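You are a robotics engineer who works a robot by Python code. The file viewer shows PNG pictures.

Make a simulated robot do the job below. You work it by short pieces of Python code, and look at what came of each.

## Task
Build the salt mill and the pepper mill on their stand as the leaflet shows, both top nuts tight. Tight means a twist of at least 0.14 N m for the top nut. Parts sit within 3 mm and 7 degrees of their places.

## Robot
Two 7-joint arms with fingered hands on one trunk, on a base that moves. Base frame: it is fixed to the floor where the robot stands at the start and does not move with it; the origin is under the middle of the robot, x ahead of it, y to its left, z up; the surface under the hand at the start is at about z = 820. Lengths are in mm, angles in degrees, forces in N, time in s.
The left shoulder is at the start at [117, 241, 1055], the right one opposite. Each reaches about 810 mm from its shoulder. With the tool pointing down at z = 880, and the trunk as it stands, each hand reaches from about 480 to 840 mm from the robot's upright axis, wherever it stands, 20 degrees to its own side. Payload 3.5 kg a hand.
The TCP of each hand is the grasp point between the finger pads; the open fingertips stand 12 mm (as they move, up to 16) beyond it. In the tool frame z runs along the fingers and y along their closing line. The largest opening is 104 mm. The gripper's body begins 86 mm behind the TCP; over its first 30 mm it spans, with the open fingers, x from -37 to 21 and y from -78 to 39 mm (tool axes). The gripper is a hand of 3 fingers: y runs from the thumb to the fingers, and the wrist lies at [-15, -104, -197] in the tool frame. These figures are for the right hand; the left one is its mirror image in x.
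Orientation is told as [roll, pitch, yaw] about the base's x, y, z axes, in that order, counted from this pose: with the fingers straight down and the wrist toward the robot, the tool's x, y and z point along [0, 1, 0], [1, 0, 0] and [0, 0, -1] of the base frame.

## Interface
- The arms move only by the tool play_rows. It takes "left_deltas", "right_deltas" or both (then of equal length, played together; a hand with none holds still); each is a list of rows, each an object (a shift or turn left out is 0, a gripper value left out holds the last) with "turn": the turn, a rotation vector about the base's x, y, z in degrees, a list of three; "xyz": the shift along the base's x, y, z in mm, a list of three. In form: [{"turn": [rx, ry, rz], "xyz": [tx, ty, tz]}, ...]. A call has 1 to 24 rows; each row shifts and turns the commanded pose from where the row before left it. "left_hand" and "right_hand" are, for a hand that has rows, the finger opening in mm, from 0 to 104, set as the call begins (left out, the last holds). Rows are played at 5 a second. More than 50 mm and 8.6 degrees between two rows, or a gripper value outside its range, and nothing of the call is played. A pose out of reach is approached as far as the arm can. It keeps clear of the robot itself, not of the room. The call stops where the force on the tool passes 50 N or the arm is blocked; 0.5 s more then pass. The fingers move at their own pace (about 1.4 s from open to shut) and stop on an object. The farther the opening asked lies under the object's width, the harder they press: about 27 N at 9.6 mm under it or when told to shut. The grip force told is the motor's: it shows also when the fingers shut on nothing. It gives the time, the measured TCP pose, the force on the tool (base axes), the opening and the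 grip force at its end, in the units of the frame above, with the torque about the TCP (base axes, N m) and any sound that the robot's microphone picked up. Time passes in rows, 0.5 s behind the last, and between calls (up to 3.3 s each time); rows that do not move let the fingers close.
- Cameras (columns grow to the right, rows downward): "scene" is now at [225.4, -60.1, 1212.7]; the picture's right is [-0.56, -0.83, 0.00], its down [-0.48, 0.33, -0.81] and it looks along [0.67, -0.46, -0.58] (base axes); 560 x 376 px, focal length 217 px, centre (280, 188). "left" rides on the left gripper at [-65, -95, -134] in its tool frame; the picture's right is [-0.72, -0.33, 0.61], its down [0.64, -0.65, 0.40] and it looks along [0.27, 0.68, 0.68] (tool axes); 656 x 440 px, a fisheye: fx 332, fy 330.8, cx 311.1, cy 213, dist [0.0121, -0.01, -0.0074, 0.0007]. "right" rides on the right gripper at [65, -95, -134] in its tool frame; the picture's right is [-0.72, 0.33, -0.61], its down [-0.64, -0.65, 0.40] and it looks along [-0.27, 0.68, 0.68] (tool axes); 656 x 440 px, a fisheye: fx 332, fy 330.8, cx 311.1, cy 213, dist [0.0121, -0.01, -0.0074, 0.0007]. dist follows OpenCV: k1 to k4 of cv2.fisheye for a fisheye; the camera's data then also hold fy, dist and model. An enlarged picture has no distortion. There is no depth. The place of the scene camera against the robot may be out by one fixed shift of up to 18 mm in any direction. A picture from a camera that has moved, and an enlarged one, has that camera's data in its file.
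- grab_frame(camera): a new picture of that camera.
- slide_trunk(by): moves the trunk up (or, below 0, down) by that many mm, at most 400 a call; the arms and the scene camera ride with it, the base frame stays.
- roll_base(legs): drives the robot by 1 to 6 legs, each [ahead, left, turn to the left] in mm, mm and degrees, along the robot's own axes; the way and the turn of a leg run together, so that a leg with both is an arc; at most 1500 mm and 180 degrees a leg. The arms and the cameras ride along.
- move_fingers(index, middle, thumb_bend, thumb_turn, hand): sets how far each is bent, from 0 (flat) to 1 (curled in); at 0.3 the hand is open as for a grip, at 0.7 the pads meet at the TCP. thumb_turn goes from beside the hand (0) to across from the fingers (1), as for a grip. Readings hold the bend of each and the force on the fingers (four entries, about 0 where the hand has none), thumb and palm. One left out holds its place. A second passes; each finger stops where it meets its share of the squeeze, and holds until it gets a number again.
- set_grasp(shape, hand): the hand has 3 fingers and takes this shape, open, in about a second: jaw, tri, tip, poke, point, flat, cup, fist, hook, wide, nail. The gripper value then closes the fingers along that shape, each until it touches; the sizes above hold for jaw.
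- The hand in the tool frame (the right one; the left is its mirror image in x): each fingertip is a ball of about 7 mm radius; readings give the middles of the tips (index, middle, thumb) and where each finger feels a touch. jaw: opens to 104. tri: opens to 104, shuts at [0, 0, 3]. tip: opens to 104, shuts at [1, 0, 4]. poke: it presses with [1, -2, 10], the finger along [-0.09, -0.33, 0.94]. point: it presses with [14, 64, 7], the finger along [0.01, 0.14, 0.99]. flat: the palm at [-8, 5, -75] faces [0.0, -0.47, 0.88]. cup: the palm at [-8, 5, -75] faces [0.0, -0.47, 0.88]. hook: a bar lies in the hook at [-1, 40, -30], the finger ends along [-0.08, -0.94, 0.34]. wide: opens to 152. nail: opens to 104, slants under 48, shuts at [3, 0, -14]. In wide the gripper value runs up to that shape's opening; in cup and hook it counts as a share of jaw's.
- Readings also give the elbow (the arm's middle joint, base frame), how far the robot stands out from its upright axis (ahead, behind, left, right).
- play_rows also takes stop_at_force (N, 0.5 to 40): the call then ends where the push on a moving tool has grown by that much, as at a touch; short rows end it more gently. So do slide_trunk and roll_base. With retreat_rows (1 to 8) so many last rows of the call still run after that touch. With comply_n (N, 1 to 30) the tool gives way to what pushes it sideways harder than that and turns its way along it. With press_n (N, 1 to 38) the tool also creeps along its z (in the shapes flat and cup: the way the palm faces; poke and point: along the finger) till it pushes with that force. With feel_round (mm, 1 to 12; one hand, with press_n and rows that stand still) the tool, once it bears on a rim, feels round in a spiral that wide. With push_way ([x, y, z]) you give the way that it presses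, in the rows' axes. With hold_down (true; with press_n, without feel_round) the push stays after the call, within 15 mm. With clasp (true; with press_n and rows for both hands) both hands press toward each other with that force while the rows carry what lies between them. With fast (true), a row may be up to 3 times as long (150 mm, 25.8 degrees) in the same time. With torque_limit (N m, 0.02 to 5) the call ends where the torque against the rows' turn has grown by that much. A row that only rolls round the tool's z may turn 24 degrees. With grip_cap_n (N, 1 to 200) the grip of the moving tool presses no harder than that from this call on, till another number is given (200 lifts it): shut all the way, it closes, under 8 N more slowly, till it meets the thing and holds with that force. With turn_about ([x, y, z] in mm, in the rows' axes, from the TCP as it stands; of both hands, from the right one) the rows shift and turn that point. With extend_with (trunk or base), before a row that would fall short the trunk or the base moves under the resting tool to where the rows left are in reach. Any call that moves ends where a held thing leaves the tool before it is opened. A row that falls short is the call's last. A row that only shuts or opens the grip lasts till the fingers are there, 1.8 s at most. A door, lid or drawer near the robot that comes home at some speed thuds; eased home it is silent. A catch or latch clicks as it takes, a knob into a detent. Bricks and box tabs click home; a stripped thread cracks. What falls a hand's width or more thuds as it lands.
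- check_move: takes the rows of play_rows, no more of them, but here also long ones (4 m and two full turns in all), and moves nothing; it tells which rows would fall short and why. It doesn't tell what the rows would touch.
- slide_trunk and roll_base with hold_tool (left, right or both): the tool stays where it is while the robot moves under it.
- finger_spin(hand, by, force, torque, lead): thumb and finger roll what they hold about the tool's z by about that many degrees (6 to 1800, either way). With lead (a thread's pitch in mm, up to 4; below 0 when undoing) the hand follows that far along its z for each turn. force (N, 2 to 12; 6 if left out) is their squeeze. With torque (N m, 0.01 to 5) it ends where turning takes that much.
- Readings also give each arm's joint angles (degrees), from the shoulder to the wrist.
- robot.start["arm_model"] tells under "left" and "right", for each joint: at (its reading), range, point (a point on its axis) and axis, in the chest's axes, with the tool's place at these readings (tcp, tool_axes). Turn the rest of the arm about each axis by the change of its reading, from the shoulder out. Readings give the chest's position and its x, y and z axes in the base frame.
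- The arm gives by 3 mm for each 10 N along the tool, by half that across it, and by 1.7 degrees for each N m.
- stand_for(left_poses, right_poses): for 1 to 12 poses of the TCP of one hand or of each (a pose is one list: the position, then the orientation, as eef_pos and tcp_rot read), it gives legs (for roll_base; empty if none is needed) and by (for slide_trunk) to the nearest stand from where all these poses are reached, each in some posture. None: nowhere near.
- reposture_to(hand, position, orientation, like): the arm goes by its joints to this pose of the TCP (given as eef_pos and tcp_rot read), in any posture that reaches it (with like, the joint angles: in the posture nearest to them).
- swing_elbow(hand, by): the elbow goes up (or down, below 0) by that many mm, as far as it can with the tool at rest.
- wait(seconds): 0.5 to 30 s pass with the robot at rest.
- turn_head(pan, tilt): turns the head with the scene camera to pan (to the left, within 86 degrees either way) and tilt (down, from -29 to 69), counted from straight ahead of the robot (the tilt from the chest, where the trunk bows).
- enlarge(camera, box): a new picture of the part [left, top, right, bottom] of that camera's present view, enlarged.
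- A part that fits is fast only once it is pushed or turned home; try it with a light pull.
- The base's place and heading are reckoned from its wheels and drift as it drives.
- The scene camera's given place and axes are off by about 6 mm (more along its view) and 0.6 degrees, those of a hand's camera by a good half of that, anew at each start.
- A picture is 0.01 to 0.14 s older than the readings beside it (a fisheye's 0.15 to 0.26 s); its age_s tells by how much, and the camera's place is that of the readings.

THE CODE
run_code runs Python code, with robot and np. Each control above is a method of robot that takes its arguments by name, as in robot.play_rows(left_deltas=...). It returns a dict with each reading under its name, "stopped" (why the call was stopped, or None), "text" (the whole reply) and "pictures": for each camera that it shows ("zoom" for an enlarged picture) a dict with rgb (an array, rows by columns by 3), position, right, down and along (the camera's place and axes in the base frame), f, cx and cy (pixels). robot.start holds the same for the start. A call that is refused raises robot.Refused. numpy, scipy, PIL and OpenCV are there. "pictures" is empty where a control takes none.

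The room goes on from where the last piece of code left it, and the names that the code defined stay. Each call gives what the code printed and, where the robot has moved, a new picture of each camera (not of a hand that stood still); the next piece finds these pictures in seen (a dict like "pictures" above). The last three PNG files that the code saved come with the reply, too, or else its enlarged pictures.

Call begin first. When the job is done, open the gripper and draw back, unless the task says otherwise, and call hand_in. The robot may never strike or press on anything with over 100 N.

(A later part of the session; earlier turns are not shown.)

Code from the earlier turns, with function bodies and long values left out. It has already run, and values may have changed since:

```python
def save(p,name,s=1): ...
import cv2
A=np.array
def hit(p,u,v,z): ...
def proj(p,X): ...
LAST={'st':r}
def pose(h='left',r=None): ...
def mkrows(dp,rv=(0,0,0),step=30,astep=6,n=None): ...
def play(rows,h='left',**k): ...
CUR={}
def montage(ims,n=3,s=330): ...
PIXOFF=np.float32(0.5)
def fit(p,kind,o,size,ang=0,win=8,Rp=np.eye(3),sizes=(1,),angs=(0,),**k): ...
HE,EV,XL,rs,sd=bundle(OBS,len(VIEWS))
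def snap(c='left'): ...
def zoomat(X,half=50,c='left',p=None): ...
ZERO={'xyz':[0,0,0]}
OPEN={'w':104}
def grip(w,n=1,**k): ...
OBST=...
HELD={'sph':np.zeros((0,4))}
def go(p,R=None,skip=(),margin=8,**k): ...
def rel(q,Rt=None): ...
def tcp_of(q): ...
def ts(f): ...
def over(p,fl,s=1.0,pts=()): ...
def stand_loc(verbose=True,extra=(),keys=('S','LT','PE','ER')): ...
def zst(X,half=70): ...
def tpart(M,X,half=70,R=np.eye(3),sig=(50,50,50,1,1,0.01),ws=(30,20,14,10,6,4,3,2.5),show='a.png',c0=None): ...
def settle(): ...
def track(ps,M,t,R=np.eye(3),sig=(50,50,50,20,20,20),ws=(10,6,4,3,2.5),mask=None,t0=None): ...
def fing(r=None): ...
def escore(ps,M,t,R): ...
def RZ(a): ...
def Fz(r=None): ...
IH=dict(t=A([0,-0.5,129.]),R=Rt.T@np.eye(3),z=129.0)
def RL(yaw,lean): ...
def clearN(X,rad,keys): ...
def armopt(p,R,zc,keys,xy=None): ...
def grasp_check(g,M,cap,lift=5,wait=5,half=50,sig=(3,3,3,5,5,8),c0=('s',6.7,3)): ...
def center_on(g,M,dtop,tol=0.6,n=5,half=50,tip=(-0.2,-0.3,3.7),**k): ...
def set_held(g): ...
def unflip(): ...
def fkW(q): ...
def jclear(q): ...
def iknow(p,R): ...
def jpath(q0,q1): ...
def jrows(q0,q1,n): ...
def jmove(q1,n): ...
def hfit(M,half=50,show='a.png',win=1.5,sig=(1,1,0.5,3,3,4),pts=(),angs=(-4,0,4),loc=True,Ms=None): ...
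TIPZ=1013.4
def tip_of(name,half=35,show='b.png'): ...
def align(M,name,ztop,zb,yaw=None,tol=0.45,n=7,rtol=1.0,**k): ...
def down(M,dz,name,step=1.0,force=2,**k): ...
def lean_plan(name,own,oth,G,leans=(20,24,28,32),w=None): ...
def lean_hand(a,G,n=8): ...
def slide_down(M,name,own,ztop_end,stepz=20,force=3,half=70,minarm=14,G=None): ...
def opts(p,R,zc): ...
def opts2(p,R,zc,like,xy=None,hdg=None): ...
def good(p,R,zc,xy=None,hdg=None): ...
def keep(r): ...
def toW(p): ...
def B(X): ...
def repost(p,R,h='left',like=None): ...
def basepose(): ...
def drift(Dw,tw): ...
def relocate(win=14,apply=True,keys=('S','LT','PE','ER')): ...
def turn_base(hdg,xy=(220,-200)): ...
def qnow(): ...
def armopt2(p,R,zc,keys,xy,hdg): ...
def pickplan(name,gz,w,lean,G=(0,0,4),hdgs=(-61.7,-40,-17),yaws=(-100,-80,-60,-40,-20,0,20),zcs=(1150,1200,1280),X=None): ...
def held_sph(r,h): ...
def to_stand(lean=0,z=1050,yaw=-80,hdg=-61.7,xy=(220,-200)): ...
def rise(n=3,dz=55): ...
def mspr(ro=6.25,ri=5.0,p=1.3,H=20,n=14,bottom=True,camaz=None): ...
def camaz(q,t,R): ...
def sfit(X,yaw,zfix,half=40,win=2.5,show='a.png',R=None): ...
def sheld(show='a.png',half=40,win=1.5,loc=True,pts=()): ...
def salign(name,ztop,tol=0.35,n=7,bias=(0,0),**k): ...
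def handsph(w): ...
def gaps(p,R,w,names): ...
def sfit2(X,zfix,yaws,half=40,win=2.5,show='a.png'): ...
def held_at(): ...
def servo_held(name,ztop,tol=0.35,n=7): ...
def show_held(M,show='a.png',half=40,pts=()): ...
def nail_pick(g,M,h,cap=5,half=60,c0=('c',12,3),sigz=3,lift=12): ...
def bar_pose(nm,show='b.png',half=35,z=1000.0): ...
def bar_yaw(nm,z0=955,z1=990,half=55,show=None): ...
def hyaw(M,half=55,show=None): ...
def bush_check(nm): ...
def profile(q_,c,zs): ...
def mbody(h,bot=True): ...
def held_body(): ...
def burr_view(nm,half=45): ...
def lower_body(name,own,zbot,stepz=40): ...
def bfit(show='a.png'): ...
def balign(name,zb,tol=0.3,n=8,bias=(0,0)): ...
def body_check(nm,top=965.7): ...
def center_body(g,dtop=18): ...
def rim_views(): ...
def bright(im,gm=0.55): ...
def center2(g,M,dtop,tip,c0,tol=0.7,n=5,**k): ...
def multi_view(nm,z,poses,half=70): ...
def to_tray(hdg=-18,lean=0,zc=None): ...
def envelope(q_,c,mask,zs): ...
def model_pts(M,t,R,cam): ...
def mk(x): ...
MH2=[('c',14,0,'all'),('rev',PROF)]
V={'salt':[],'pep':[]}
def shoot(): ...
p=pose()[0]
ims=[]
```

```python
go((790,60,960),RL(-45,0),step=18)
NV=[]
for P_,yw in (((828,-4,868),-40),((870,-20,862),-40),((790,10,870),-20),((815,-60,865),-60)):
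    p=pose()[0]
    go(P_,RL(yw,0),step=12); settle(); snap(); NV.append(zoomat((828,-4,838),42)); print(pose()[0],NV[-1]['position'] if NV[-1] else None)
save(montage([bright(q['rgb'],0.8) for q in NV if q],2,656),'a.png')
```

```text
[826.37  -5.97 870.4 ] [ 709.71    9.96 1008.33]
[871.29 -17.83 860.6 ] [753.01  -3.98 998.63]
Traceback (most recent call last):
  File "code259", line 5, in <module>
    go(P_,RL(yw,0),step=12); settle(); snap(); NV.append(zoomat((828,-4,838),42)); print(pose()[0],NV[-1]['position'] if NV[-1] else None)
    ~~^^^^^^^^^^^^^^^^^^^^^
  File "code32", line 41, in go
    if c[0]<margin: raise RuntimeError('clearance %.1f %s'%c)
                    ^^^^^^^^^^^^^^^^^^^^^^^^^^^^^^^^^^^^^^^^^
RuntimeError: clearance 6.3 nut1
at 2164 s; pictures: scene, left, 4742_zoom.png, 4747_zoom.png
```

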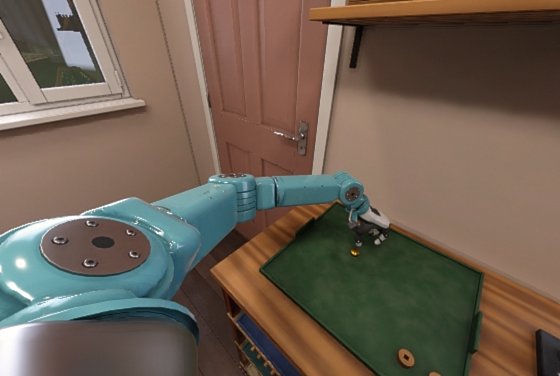

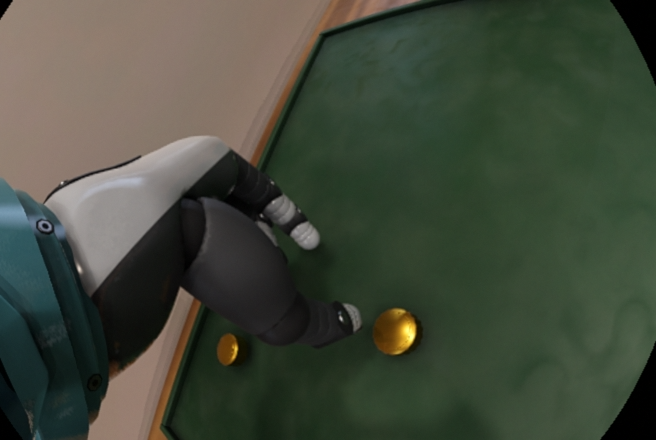

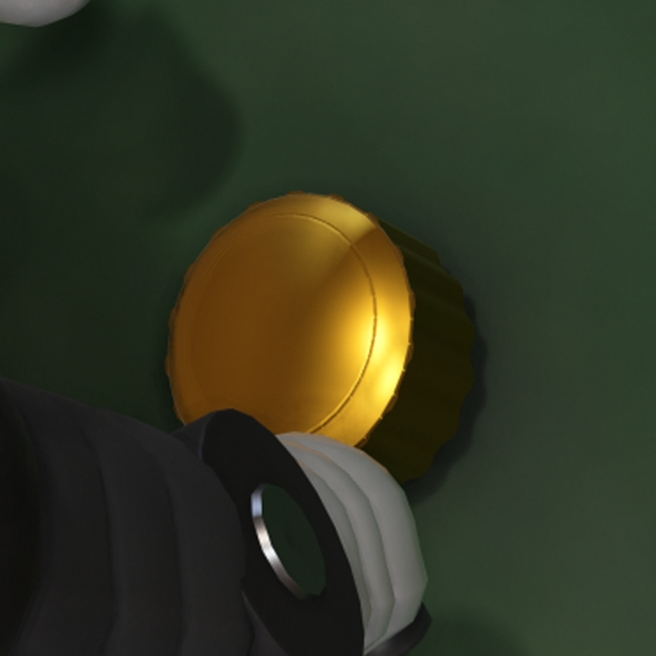

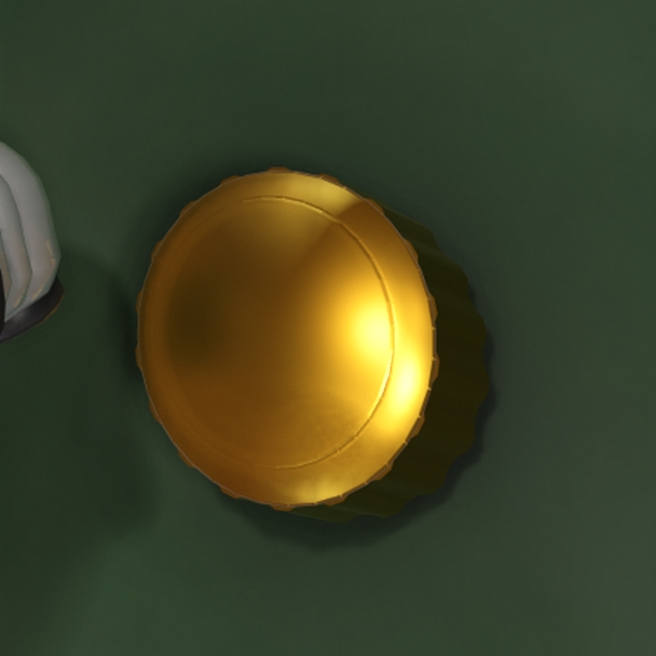

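```python
go((871,-18,885),step=10)
for P_,yw in (((790,0,880),-40),((760,20,862),-40),((790,50,865),-60)):
    go(P_,RL(yw,0),step=12); settle(); snap(); NV.append(zoomat((828,-4,838),36)); print(pose()[0],NV[-1]['position'] if NV[-1] else None)
save(montage([bright(q['rgb'],0.8) for q in NV[1:] if q],2,656),'a.png')
```

```text
[790.46   0.14 879.7 ] [ 672.07   14.5  1016.93]
[758.59  18.09 860.6 ] [640.54  33.15 999.54]
[790.47  51.51 864.4 ] [ 684.85  105.81 1003.23]
at 2171 s; pictures: scene, left, a.png
```

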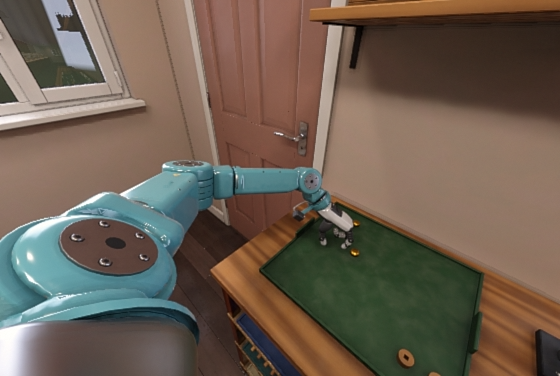

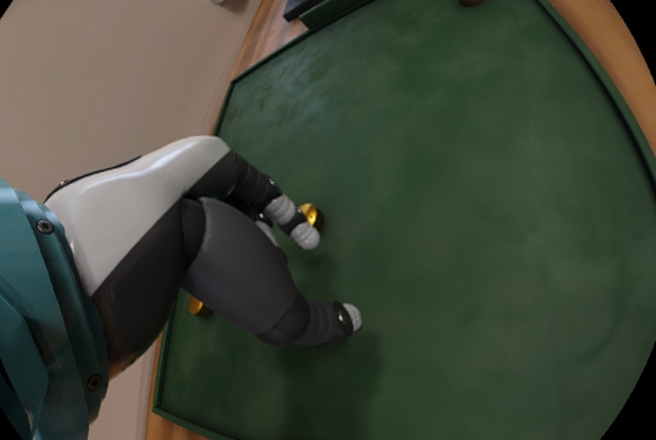

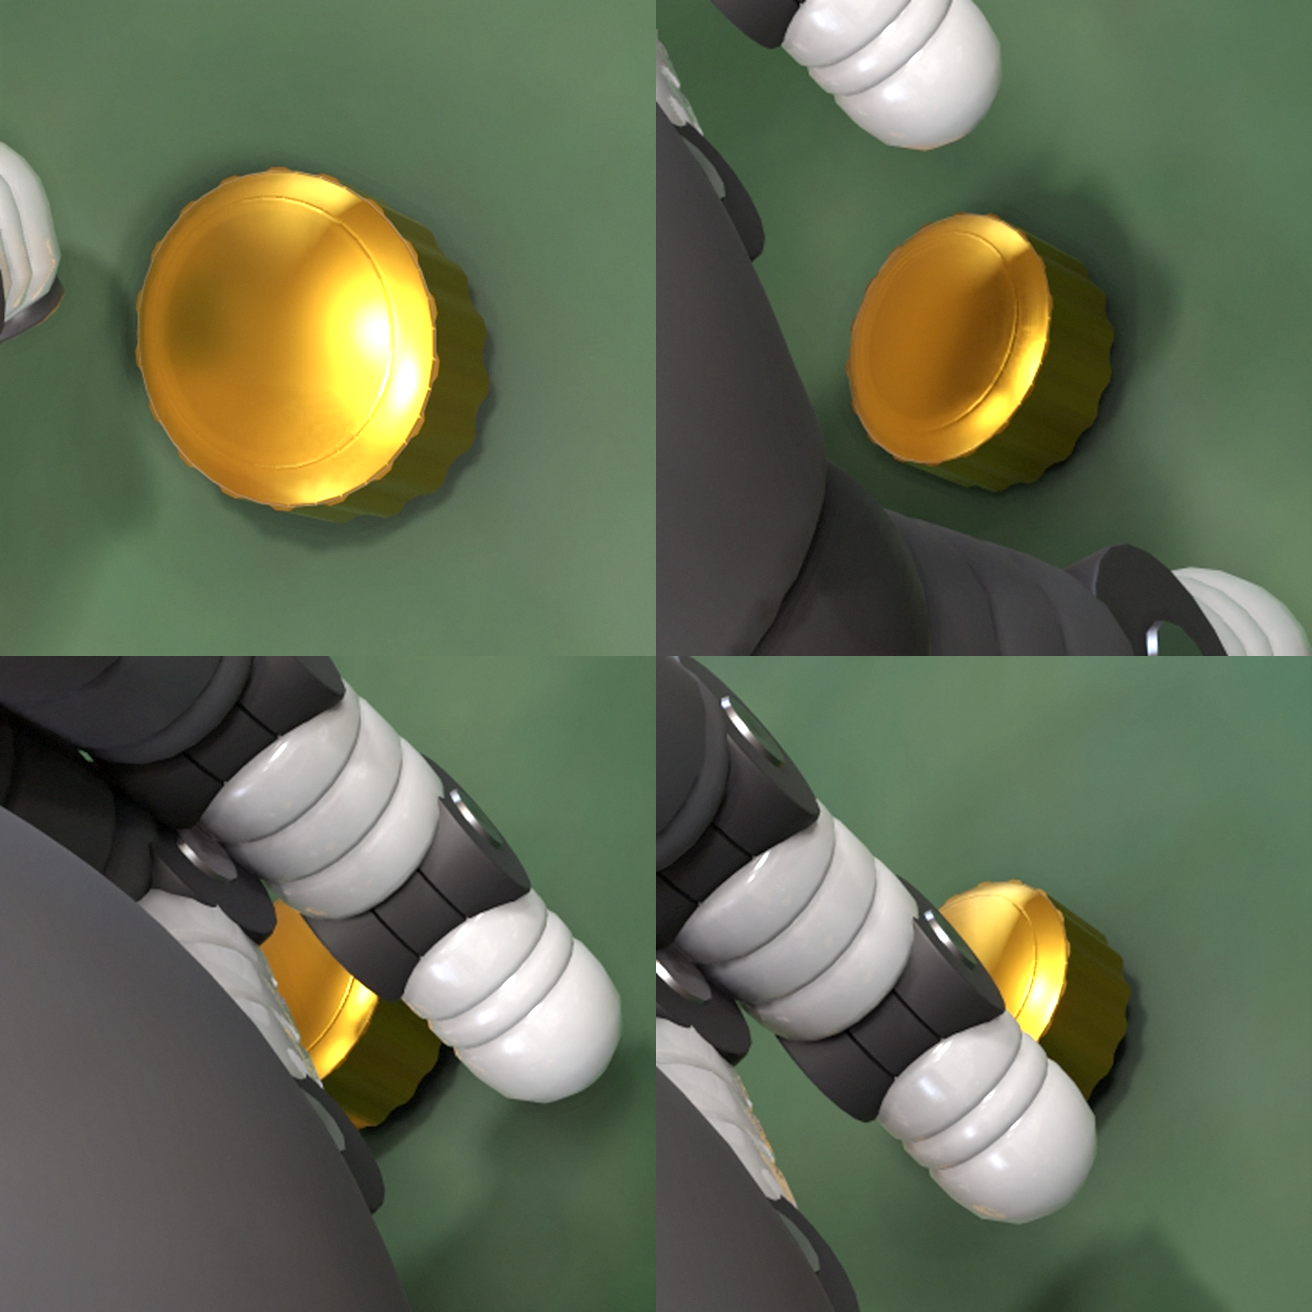

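```python
def rect(q,c,half=16,res=0.05):
    g_=np.arange(-half,half,res); a,b=np.meshgrid(g_,g_); X=np.stack([c[0]+a,c[1]-b,c[2]+0*a],-1); uv=(proj(q,X.reshape(-1,3))-PIXOFF).reshape(*a.shape,2).astype(np.float32)
    return cv2.remap(q['rgb'],uv[...,0],uv[...,1],cv2.INTER_CUBIC)
F=[]
for q in NV[:3]:
    f=fit(q,'c',A([828,-4,840.]),11.8,0,win=5); F.append(f); print(f['c'],f['size'],f['inl'])
ims=[rect(NV[1],F[1]['c']),bright(rect(NV[1],A([*F[1]['c'][:2],827.8]))),rect(NV[2],F[2]['c']),bright(rect(NV[2],A([*F[2]['c'][:2],827.8])))]
for im in ims:
    for a in np.arange(0,360,5): cv2.circle(im,(int(320+240*np.cos(np.radians(a))),int(320+240*np.sin(np.radians(a)))),1,(0,255,255),-1)
save(montage(ims,2,640),'a.png')
```

```text
[828.97  -1.36 840.  ] 12.049279192620434 0.6458333333333334
[828.3   -1.07 840.  ] 12.052834726935448 0.6666666666666666
[829.89  -1.4  840.  ] 12.089565003720205 0.8229166666666666
at 2171 s; pictures: a.png
```

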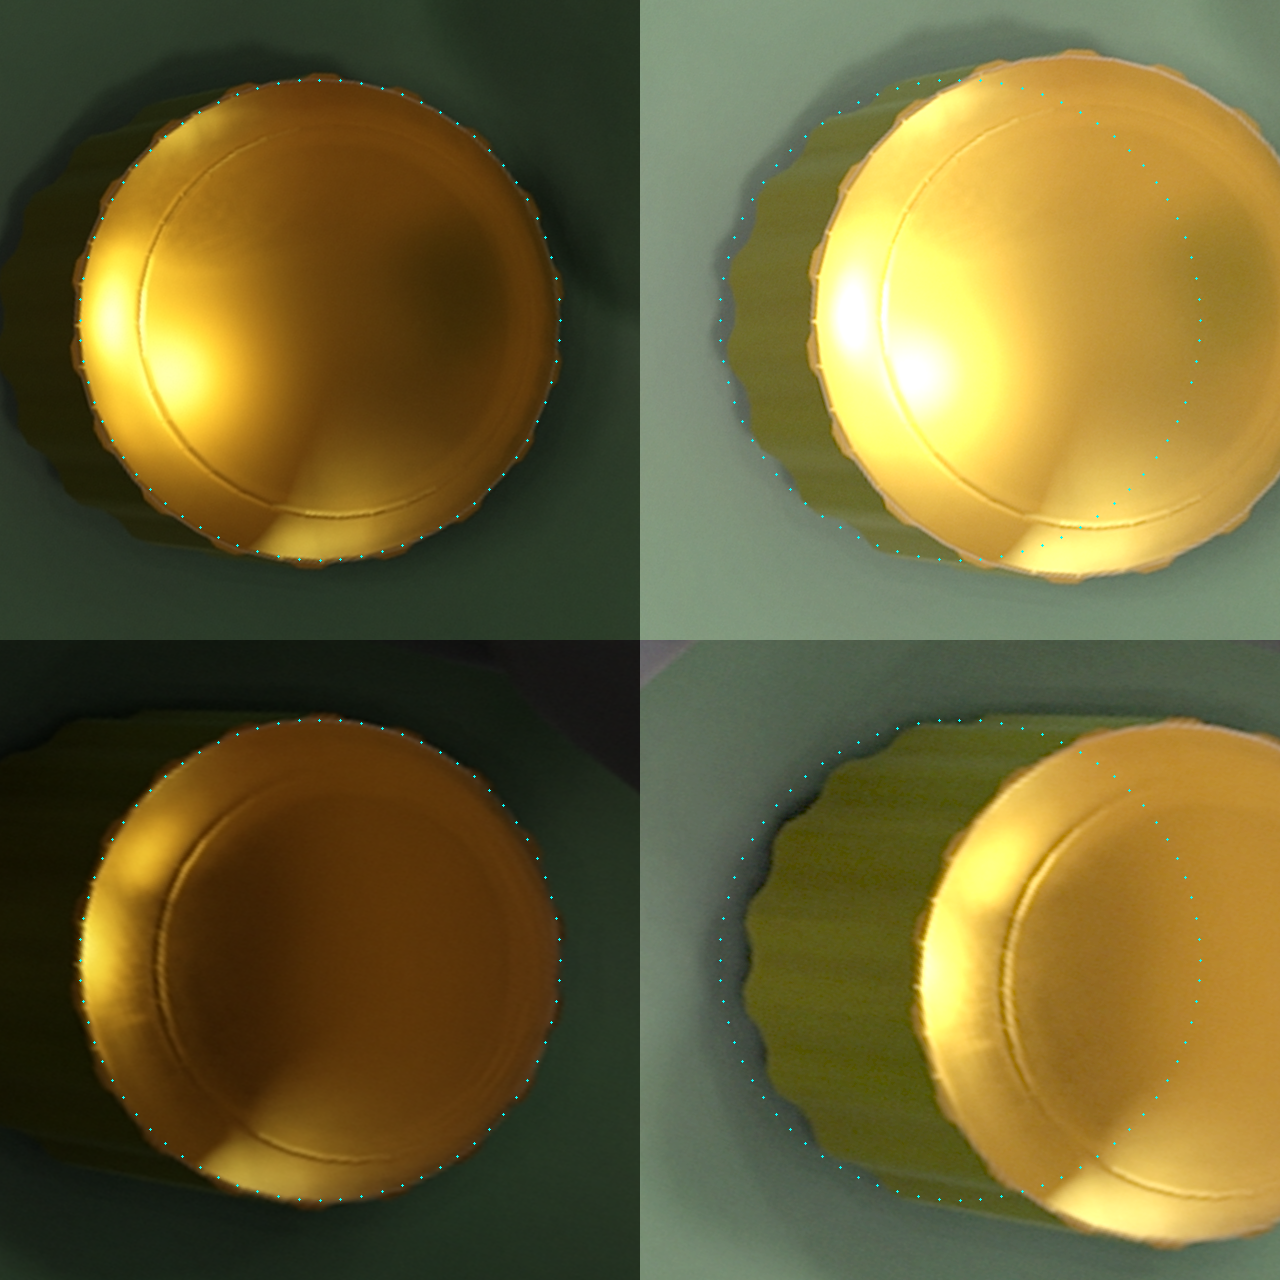

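```python
MNUT=[('c',12.15,0,'all'),('c',12.25,-10.6,'near',70)]
MNR=[('c',12.15,0,'all')]
Rg=RL(-40,0); TIPN=A([-0.3,-0.8,3.4])
go((828.5,-1.5,872),Rg,step=12); settle()
g=tpart(MNR,(829,-1.3,838.5),half=45,c0=('c',12.15,5),sig=(50,50,1,0.3,0.3,0.01))
g=center2(g,MNR,-2.5,TIPN,('c',12.15,3),half=45,sig=(50,50,3,0.3,0.3,0.01))
print(pose()[0],Fz()); fing()
```

```text
t [  1.83  -0.69 -35.21] axis-lean(u,v) [ 0.03 -0.01] yaw -0.0 inl 0.68 rms 0.40 sd [0.21 0.04 0.31 0.21 0.23 0.01] W [830.04  -2.85 839.62]
  off [  2.63  -0.97 -29.31]
t [-1.19 -0.43 -5.26] axis-lean(u,v) [ 0.37 -0.  ] yaw -0.0 inl 0.74 rms 0.39 sd [0.2  0.03 0.24 0.18 0.19 0.01] W [829.91  -0.85 839.1 ]
  off [-0.38 -0.73  0.64]
t [-1.32  1.05 -5.18] axis-lean(u,v) [0.34 0.02] yaw -0.0 inl 0.71 rms 0.40 sd [0.2  0.03 0.24 0.18 0.19 0.01] W [829.72  -1.93 839.63]
  off [-0.52  0.77  0.72]
t [-1.55 -0.39 -6.08] axis-lean(u,v) [0.3  0.06] yaw -0.0 inl 0.70 rms 0.39 sd [0.2  0.03 0.25 0.19 0.19 0.01] W [829.67  -0.65 839.74]
  off [-0.75 -0.68 -0.18]
t [-0.71  0.29 -6.08] axis-lean(u,v) [0.34 0.08] yaw -0.0 inl 0.72 rms 0.39 sd [0.19 0.03 0.24 0.18 0.18 0.01] W [829.71  -1.75 840.87]
  off [ 0.1   0.01 -0.18]
[830.25  -2.21 847.2 ] [-1.64  0.46 -0.8 ]
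w 43.1 gf 0.0 [[0.2, 28.9, 3.8], [8.7, -4.2, -47.1], [-0.8, -30.5, 2.8]] [0.1, 0.0, 0.0, 0.1, 0.0, 0.0] F [-1.64  0.46 -0.8 ]
at 2180 s; pictures: scene, left, a.png
```

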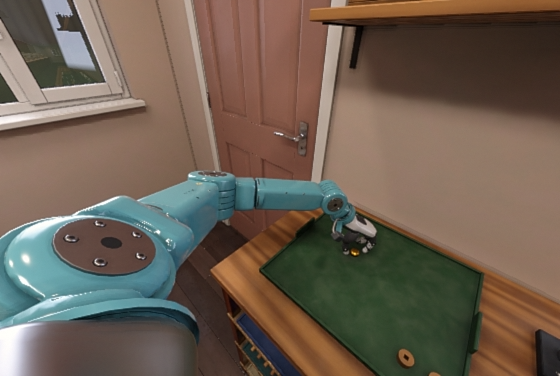

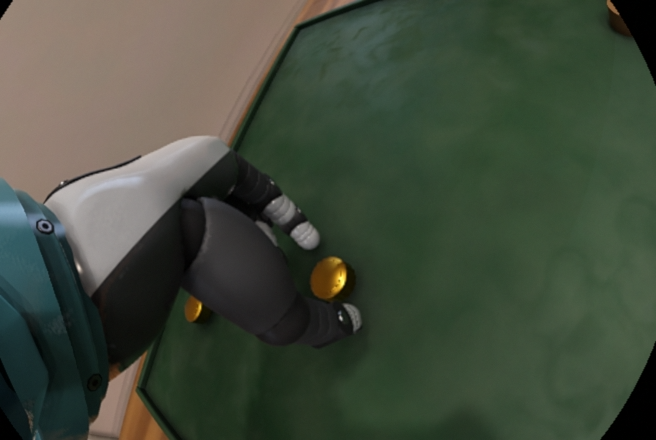

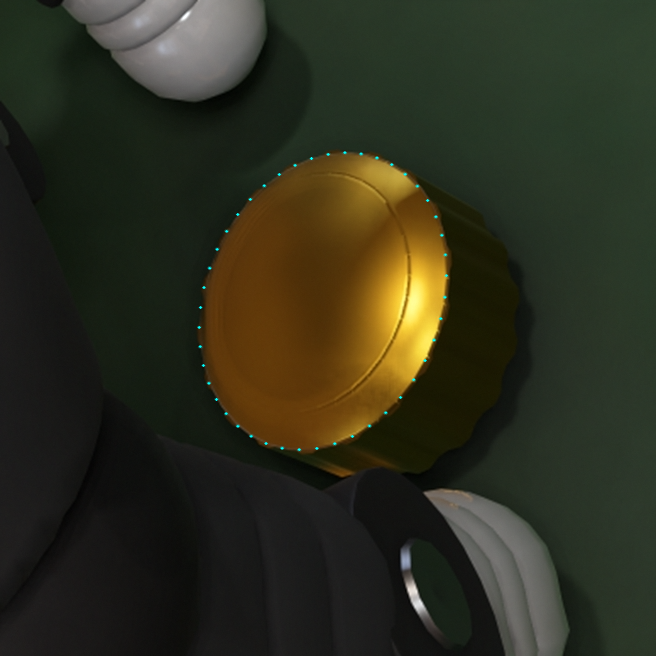

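```python
r=play(mkrows((0,0,-11),step=0.6),stop_at_force=1.5); r=keep(robot.wait(seconds=1.5)); print(pose()[0],Fz()); fing()
g=tpart(MNR,g['W'],half=45,c0=('c',12.15,4),sig=(50,50,3,0.3,0.3,0.01)); qNG=CUR['q']; gNG=g
print('in tool',tcp_of(CUR['left'])[1].T@g['t'])
ims=[bright(rect(qNG,g['t']+A([0,0,dz]))) for dz in (0,-10.6)]
for im in ims:
    for a in np.arange(0,360,5): cv2.circle(im,(int(320+250*np.cos(np.radians(a))),int(320+250*np.sin(np.radians(a)))),1,(0,255,255),-1)
save(montage(ims,2,640),'b.png')
```

```text
!! stopped in row 14 (left hand): the force on the tool changed by as much as was asked; the commanded pose now lies on the row's line, as far along as the tool got []
[829.03  -3.86 840.2 ] [ 0.55  0.47 -0.1 ]
w 44.7 gf 0.0 [[0.2, 28.9, 3.8], [8.7, -4.2, -47.1], [0.5, -30.3, 1.3]] [0.1, 0.1, 0.0, 0.1, 0.0, 0.0] F [ 0.55  0.47 -0.1 ]
t [-0.47  0.85 -0.28] axis-lean(u,v) [0.44 0.15] yaw 0.0 inl 0.73 rms 0.38 sd [0.2  0.03 0.23 0.17 0.18 0.01] W [830.6   -2.29 839.96]
in tool [ 0.35 -0.91  0.28]
at 2185 s; pictures: scene, left, a.png, b.png
```

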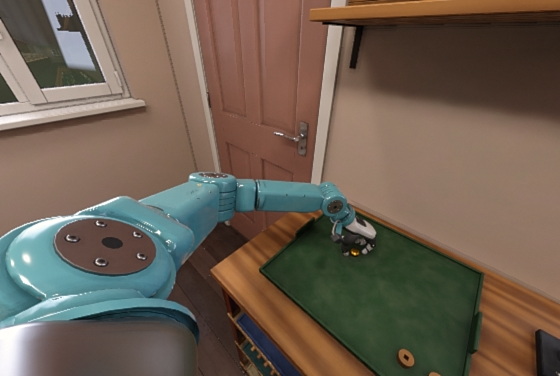

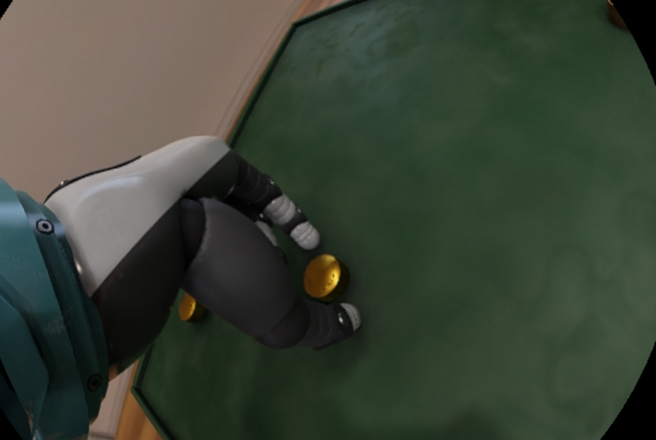

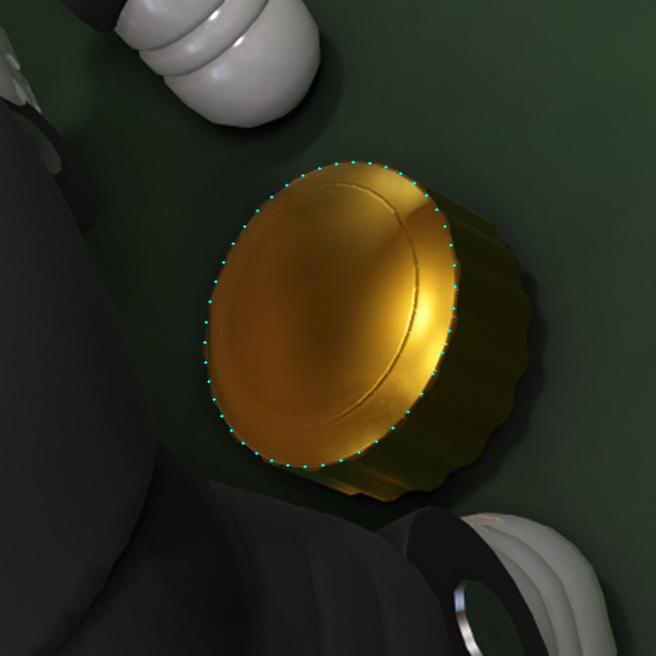

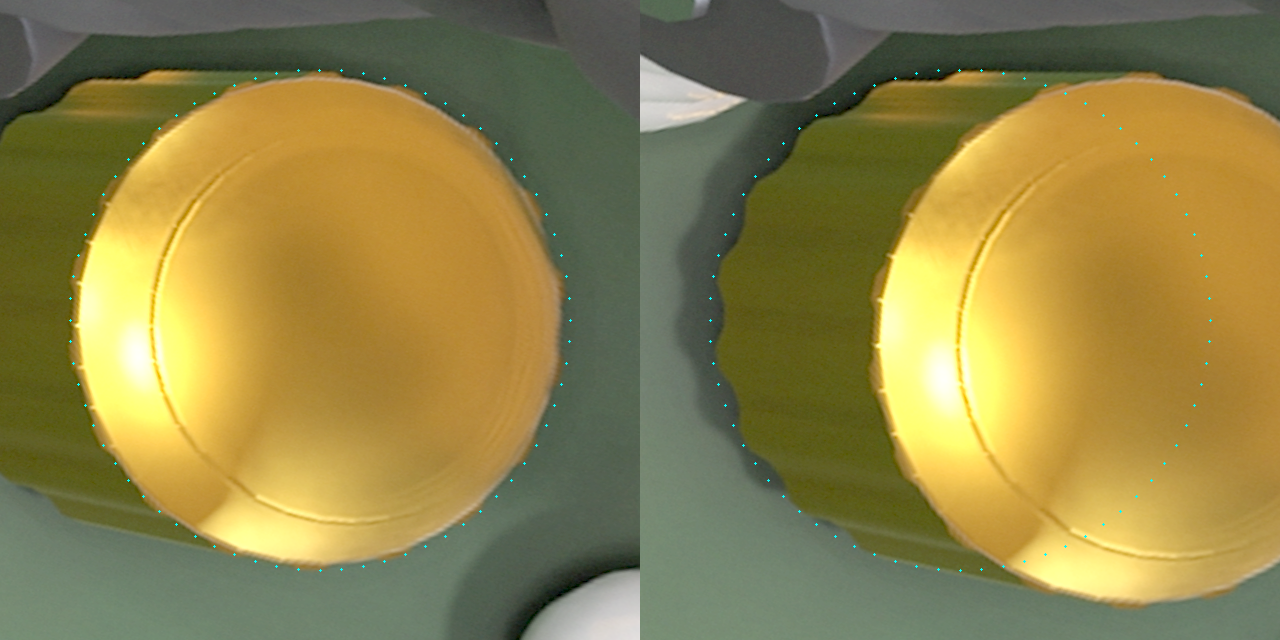

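```python
r=keep(robot.play_rows(left_deltas=[ZERO]*8,press_n=2)); print(r['text']); print(pose()[0],Fz()); fing()
g=tpart(MNR,g['W'],half=45,c0=('c',12.15,4),sig=(50,50,3,0.3,0.3,0.01)); print('in tool',tcp_of(CUR['left'])[1].T@g['t']); fing()
```

```text
t: 2186.8
left_eef_pos: [750.5, -349.7, 840.1]
left_tcp_rot: [0.1, -0.1, -64.4]
left_force: [0.3, 0.5, 2.2]
left_mean force: [0.08, 0.25, 1.93]
left_ft_torque: [0.06, 0.06, -0.02]
left_grip_width: 43.8
left_gripper_force: 0.1
left_shape: tip
left_bend: [0.53, 0.93, 0.54, 1.0]
left_finger forces: [0.1, 0.0, 0.0, 0.0, 2.4, 0.0]
left_fingertips: [[0.2, 28.9, 3.8], [8.7, -4.2, -47.1], [-0.3, -29.7, 2.9]]
left_touch: [-, -, [-3.3, -33.3, 11.6]]
left_joint angles: [56.1, 53.8, -63.5, 82.2, 71.5, -42.5, -5.2]
left_elbow: [566.8, -23.1, 1099.3]
right_eef_pos: [53.8, -680.1, 811.3]
right_tcp_rot: [0.3, -0.2, 8.9]
right_force: [-0.3, -0.5, 0.2]
right_mean force: [-0.02, 0.02, 0.17]
right_ft_torque: [-0.01, -0.04, -0.02]
right_grip_width: 103.6
right_gripper_force: 0.1
right_shape: jaw
right_bend: [0.3, 0.3, 0.3, 0.97]
right_finger forces: [0.0, 0.0, 0.0, 0.1, 0.1, 0.1]
right_fingertips: [[6.4, 58.5, 3.0], [-11.0, 59.0, 3.3], [0.1, -59.3, 1.7]]
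right_joint angles: [57.4, 105.7, -117.1, 128.8, 15.1, 0.9, 28.9]
right_elbow: [-197.0, -715.2, 1244.3]
left joints allow a turn about the tool's z of: [60.0, -150.0]
trunk travel left (down, up): [-314.0, 440.0]
robot x, y, heading: [109.9, -273.5, -36.0]
stands out: [611.0, 240.0, 539.0, 604.0]
chest position: [145.3, -298.6, 1220.7]
chest axes: [[0.8045, -0.5825, -0.116], [0.5865, 0.81, 0.0001], [0.0939, -0.0681, 0.9932]]
head pan, tilt: [55.1, 34.9]
[829.12  -4.05 840.1 ] [0.06 0.58 2.2 ]
w 43.8 gf 0.1 [[0.2, 28.9, 3.8], [8.7, -4.2, -47.1], [-0.3, -29.7, 2.9]] [0.1, 0.0, 0.0, 0.0, 2.4, 0.0] F [0.06 0.58 2.2 ]
t [-0.75  1.17  0.23] axis-lean(u,v) [0.49 0.12] yaw -0.0 inl 0.78 rms 0.39 sd [0.19 0.03 0.22 0.17 0.17 0.01] W [830.42  -2.08 840.31]
in tool [ 0.42 -1.33 -0.23]
w 43.8 gf 0.1 [[0.2, 28.9, 3.8], [8.7, -4.2, -47.1], [-0.3, -29.7, 2.9]] [0.1, 0.0, 0.0, 0.0, 2.4, 0.0] F [0.06 0.58 2.2 ]
at 2187 s; pictures: scene, a.png
```

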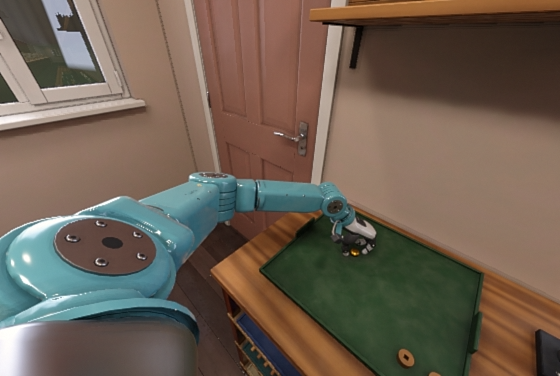

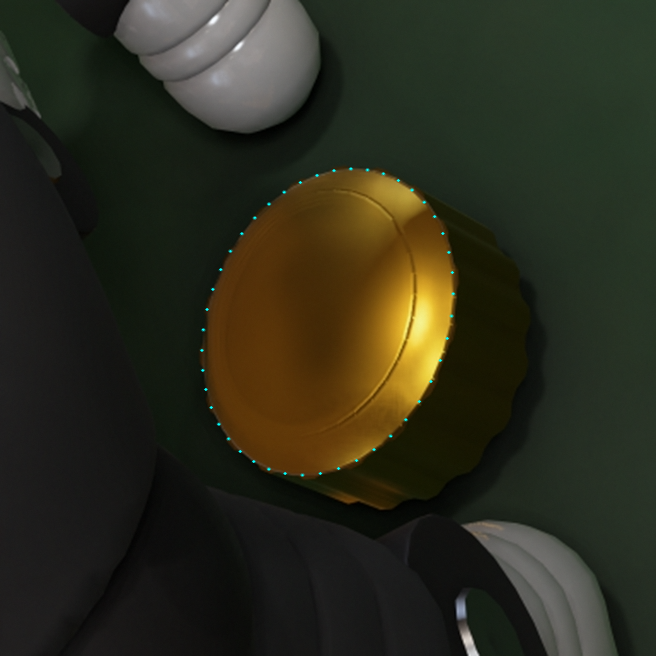

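```python
play(mkrows((0,0,0.9),step=1)); settle()
g=tpart(MNR,g['W'],half=45,c0=('c',12.15,3),sig=(50,50,3,0.3,0.3,0.01),show=None); print('in tool',tcp_of(CUR['left'])[1].T@g['t'])
MNUT=[('c',12.15,0,'all'),('c',12.25,-10.3,'near',70)]
g=grasp_check(g,MNUT,7,lift=8,wait=3,half=45,sig=(3,3,3,5,5,0.01),c0=('c',12.15,3)); print('in tool',tcp_of(CUR['left'])[1].T@g['t'],LAST['st']['left_touch'])
```

```text
t [-0.55  1.1  -0.1 ] axis-lean(u,v) [0.48 0.15] yaw -0.0 inl 0.74 rms 0.38 sd [0.19 0.03 0.22 0.17 0.17 0.01] W [830.52  -2.13 840.  ]
in tool [ 0.49 -1.12  0.1 ]
w 20.8 gf 7.1 [[-1.1, 16.0, 4.1], [8.7, -2.9, -53.7], [0.5, -18.1, 2.5]] [7.6, 0.1, 0.0, 0.0, 7.0, 0.0] F [ 0.46  0.43 -0.4 ]
t [ 1.06 -0.7  -0.05] axis-lean(u,v) [ 1.67 -1.31] yaw 0.0 inl 0.40 rms 0.40 sd [0.22 0.06 0.27 0.29 0.21 0.01] W [832.26  -3.78 840.12]
w 20.8 gf 6.7 [[-1.1, 16.0, 4.1], [7.7, -2.8, -58.8], [0.5, -18.1, 2.5]] [6.9, 0.0, 0.1, 0.1, 6.9, 0.0] F [-0.38  0.59 -0.9 ]
t [ 1.39 -0.77 -0.4 ] axis-lean(u,v) [ 1.56 -1.67] yaw 0.0 inl 0.38 rms 0.42 sd [0.26 0.06 0.31 0.3  0.23 0.01] W [831.39  -2.27 847.72]
w 20.8 gf 7.3 [[-1.1, 16.0, 4.1], [7.1, -1.8, -59.1], [-1.7, -17.8, 2.4]] [6.6, 0.0, 0.0, 0.0, 6.6, 0.1] F [-0.87 -0.51 -0.3 ]
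t [ 0.34 -0.81  0.07] axis-lean(u,v) [1.73 0.06] yaw -0.0 inl 0.40 rms 0.37 sd [0.3  0.07 0.35 0.31 0.22 0.01] W [830.24  -2.37 848.18]
in tool [-0.41  0.78 -0.07] [[-1.4, 11.0, 3.1], None, [-1.9, -12.8, 3.4]]
at 2195 s; pictures: scene, left, a.png
```

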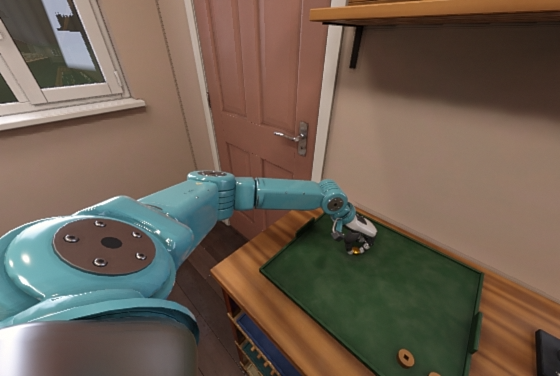

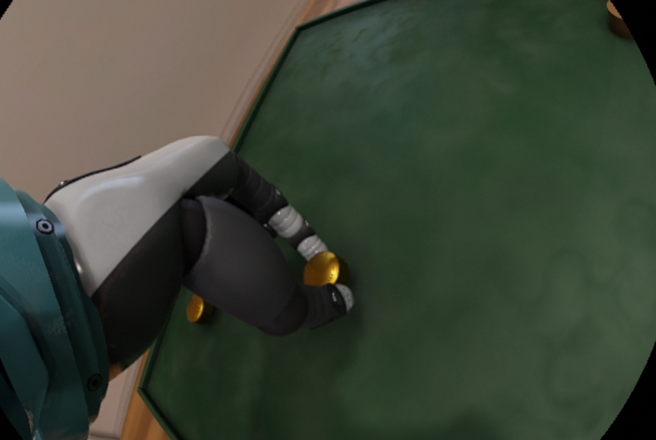

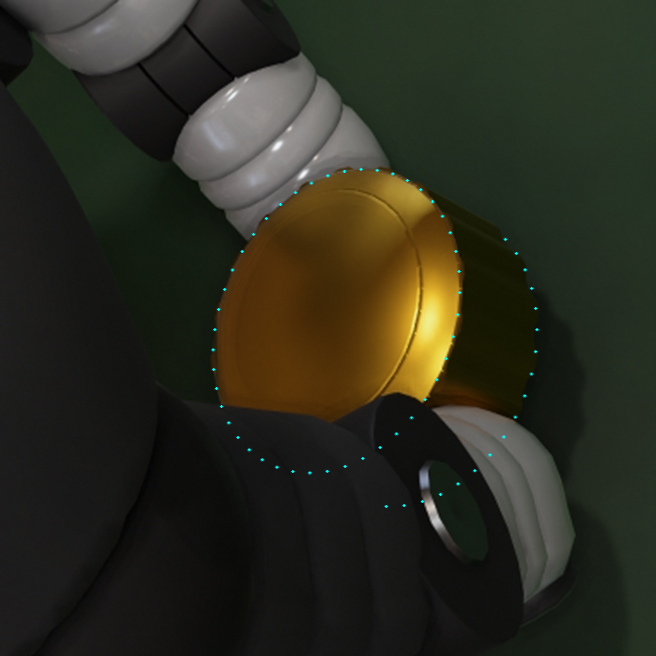

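```python
def polar(q,c,R=np.eye(3),r0=8,r1=14,n=1080,dr=0.02):
    th=np.radians(np.arange(n)*360/n); rs=np.arange(r0,r1,dr); L=np.stack([rs[:,None]*np.cos(th),rs[:,None]*np.sin(th),0*rs[:,None]*th],-1); X=A(c)+L@R.T
    uv=(proj(q,X.reshape(-1,3))-PIXOFF).reshape(len(rs),n,2).astype(np.float32); return cv2.remap(q['rgb'],uv[...,0],uv[...,1],cv2.INTER_CUBIC)
q=NV[1]; g1=track(q,MNR,A([828.3,-1.07,839.]),np.eye(3),sig=(5,5,5,.1,.1,.01),ws=(8,6,4)); print(ts(g1))
ims=[polar(q,g1['t'],r0=10.5,r1=13.5),bright(polar(q,g1['t']+A([0,0,-10.3]),r0=10.5,r1=13.5)),polar(qNG,gNG['t'],r0=10.5,r1=13.5),bright(polar(qNG,gNG['t']+A([0,0,-10.3]),r0=10.5,r1=13.5)),polar(q,g1['t']+A([0,0,1.7]),r0=8,r1=11),polar(qNG,gNG['t']+A([0,0,1.7]),r0=8,r1=11)]
for im in ims:
    for k in (25,50,75,100,125): im[k,::12]=(0,255,255)
save(np.vstack(ims),'a.png',1.3)
```

```text
t [828.66  -1.11 838.58] axis-lean(u,v) [-0.  0.] yaw 0.0 inl 0.67 rms 0.37 sd [0.08 0.02 0.17 0.1  0.1  0.01]
at 2195 s; pictures: a.png
```

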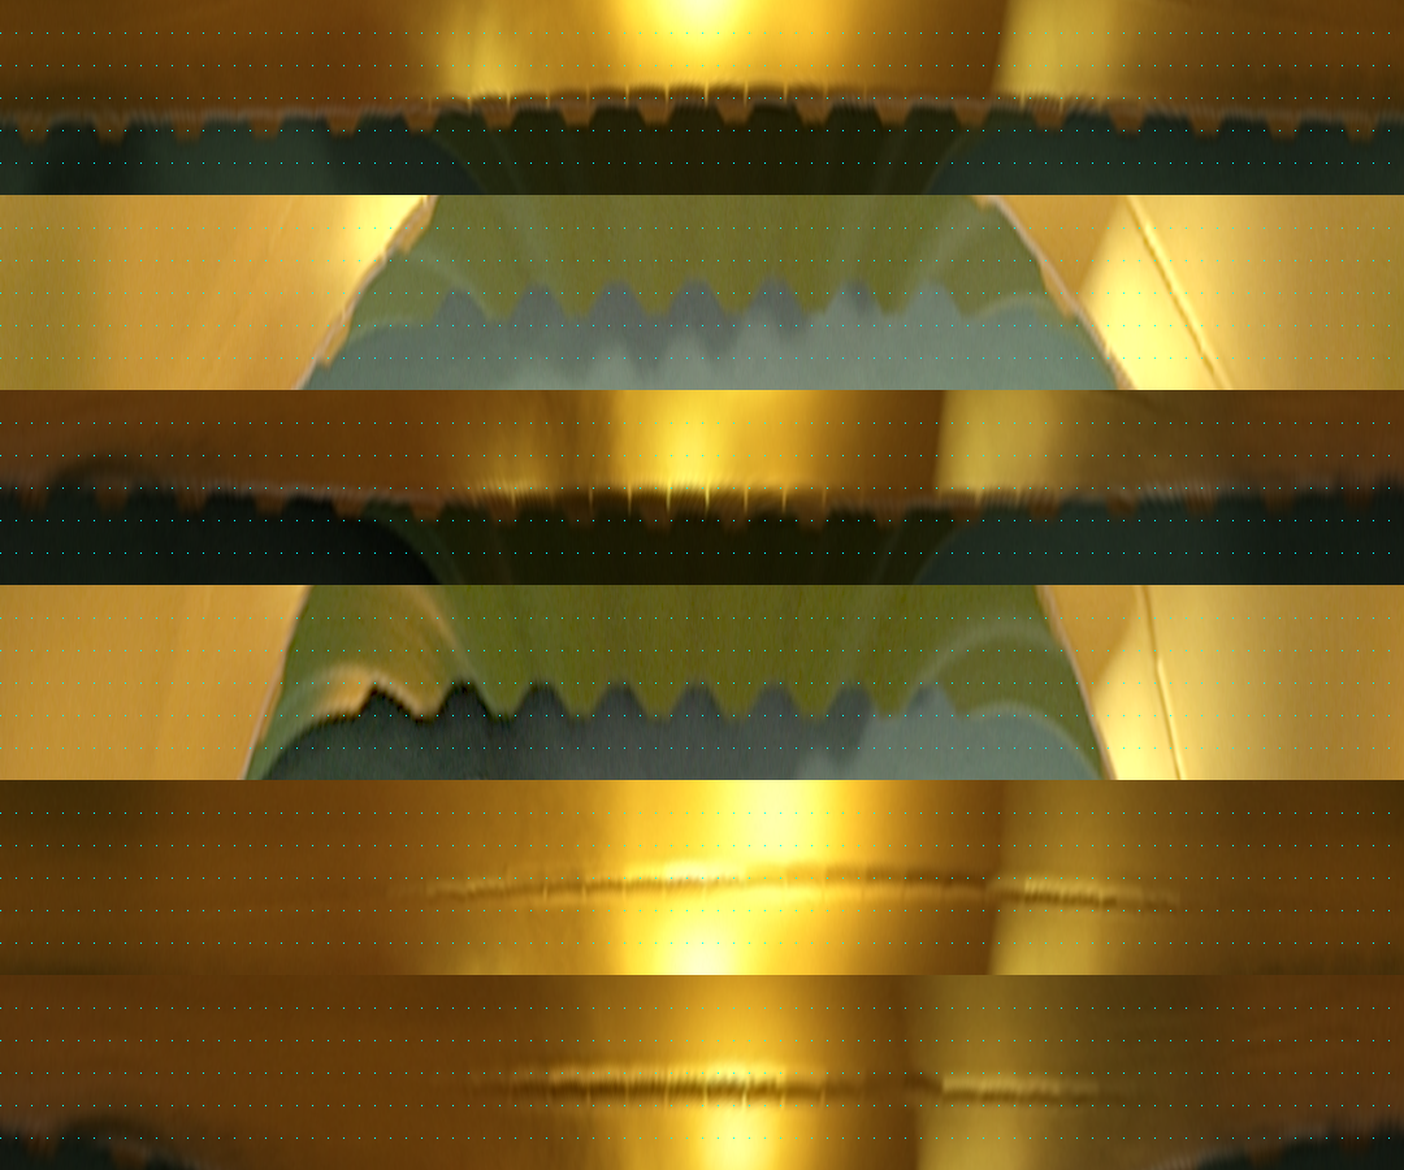

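```python
_mp4=model_pts
def lobe_r(th,rmin): return np.maximum(12.23+np.clip(0.31*np.cos(18*th),-0.27,0.27),rmin)
def model_pts(M,t,R,cam):
    Ms=[m for m in M if m[0]!='lobe']; Ps=[];Ts=[]
    if Ms: a,b=_mp4(Ms,t,R,cam); Ps.append(a);Ts.append(b)
    for m in M:
        if m[0]!='lobe': continue
        th=np.radians(np.arange(0,360,2.5)); c=R.T@(A(cam)-t); az=np.arctan2(c[1],c[0]); d=np.degrees((th-az+np.pi)%(2*np.pi)-np.pi); th=th[(d>=m[3])&(d<=m[4])]
        P=lambda th:np.c_[lobe_r(th,m[2])*np.cos(th),lobe_r(th,m[2])*np.sin(th),m[1]+0*th]
        T=P(th+0.015)-P(th-0.015); Ps.append(P(th)); Ts.append(T/np.linalg.norm(T,axis=1)[:,None])
    return np.vstack(Ps),np.vstack(Ts)
def nutM(h=10.3,rt=12.2): return [('lobe',0,rt,-180,180),('lobe',-h,0,-72,72)]
for h in (10.0,10.3,10.6):
  for q,t0 in ((NV[1],g1['t']),(NV[2],A([831,-1.4,838.6])),(qNG,gNG['t'])):
    gg=track(q,MNR,t0,np.eye(3),sig=(5,5,5,.1,.1,.01),ws=(12,8,6,4)); gg=track(q,nutM(h),gg['t'],RZ(8.6),sig=(5,5,5,10,10,3),ws=(6,4,3,2.5)); print(h,ts(gg))
save(over(q,[gg]),'a.png')
```

```text
10.0 t [828.58  -1.07 839.03] axis-lean(u,v) [-0.03 -0.03] yaw 8.4 inl 0.98 rms 0.32 sd [0.04 0.01 0.09 0.14 0.11 0.13]
10.0 t [830.17  -1.48 839.54] axis-lean(u,v) [ 0.51 -0.19] yaw 8.3 inl 0.75 rms 0.40 sd [0.16 0.02 0.19 0.18 0.16 0.25]
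10.0 t [-0.7   0.83 -0.22] axis-lean(u,v) [ 0.52 -0.15] yaw 8.4 inl 0.69 rms 0.38 sd [0.09 0.01 0.12 0.15 0.13 0.2 ]
10.3 t [828.75  -1.06 838.69] axis-lean(u,v) [-0.48 -0.05] yaw 8.4 inl 0.98 rms 0.34 sd [0.04 0.01 0.09 0.14 0.1  0.13]
10.3 t [831.22  -1.59 838.4 ] axis-lean(u,v) [-0.06 -0.19] yaw 8.4 inl 0.77 rms 0.41 sd [0.16 0.02 0.19 0.19 0.16 0.24]
10.3 t [-0.11  0.79 -0.87] axis-lean(u,v) [-0.02  0.13] yaw 8.3 inl 0.69 rms 0.36 sd [0.09 0.02 0.12 0.16 0.14 0.19]
10.6 t [828.9   -1.05 838.35] axis-lean(u,v) [-0.91 -0.06] yaw 8.4 inl 0.95 rms 0.42 sd [0.04 0.01 0.1  0.14 0.11 0.14]
10.6 t [832.27  -1.77 837.3 ] axis-lean(u,v) [-0.18 -0.82] yaw 8.6 inl 0.63 rms 0.41 sd [0.17 0.03 0.21 0.22 0.17 0.28]
10.6 t [ 0.52  0.77 -1.44] axis-lean(u,v) [0.38 0.54] yaw 8.2 inl 0.63 rms 0.40 sd [0.09 0.02 0.12 0.19 0.14 0.22]
at 2195 s; pictures: a.png
```

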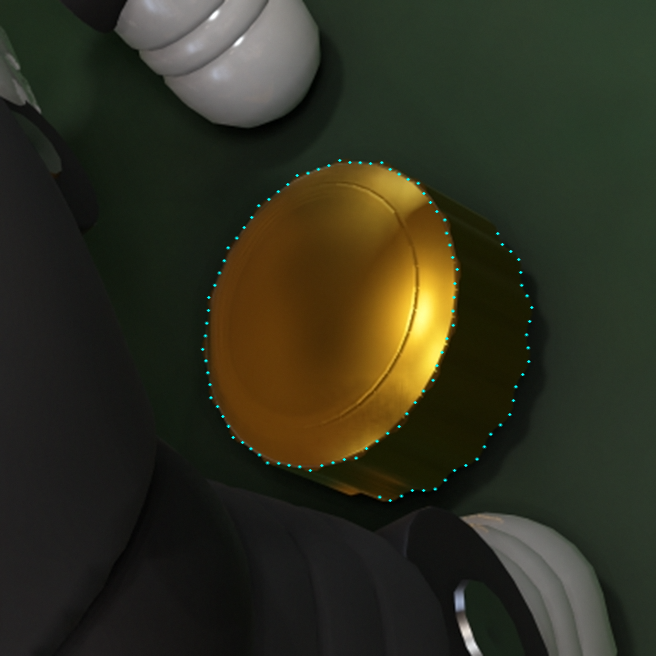

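```python
MNUT=nutM(10.1)
def nutfit(q,t,R,win=1.0,sig=(1.5,1.5,1.0,4,4,5),scan=True):
    gr=np.arange(-win,win+.01,0.25); Mc=[('c',12.25,0,'all'),('c',12.25,-10.1,'near',70)]
    _,a,b=max((escore([q],Mc,t+A([a,b,0]),R),a,b) for a in gr for b in gr); t=t+A([a,b,0])
    best=None
    for c in (np.arange(-10,10,4.) if scan else (0,)):
        g_=track(q,MNUT,t,R@RZ(c),sig=sig,ws=(8,5,3,2.5))
        if best is None or g_['inl']>best['inl']: best=g_
    return best
p=snap(); q=rel(zoomat(tcp_of(p)[0]+g['t'],55)); g=nutfit(q,g['t'],RZ(8.4)); print(ts(g)); set_held(g); print(IH); save(over(q,[g]),'a.png')
```

```text
t [ 0.61 -0.91 -0.24] axis-lean(u,v) [ 1.76 -0.15] yaw 10.4 inl 0.55 rms 0.41 sd [0.16 0.04 0.21 0.27 0.2  0.3 ]
{'t': array([-0.31,  1.05,  0.24]), 'R': array([[ 0.77,  0.64,  0.02],
       [ 0.64, -0.77,  0.02],
       [ 0.03, -0.01, -1.  ]])}
at 2195 s; pictures: a.png
```

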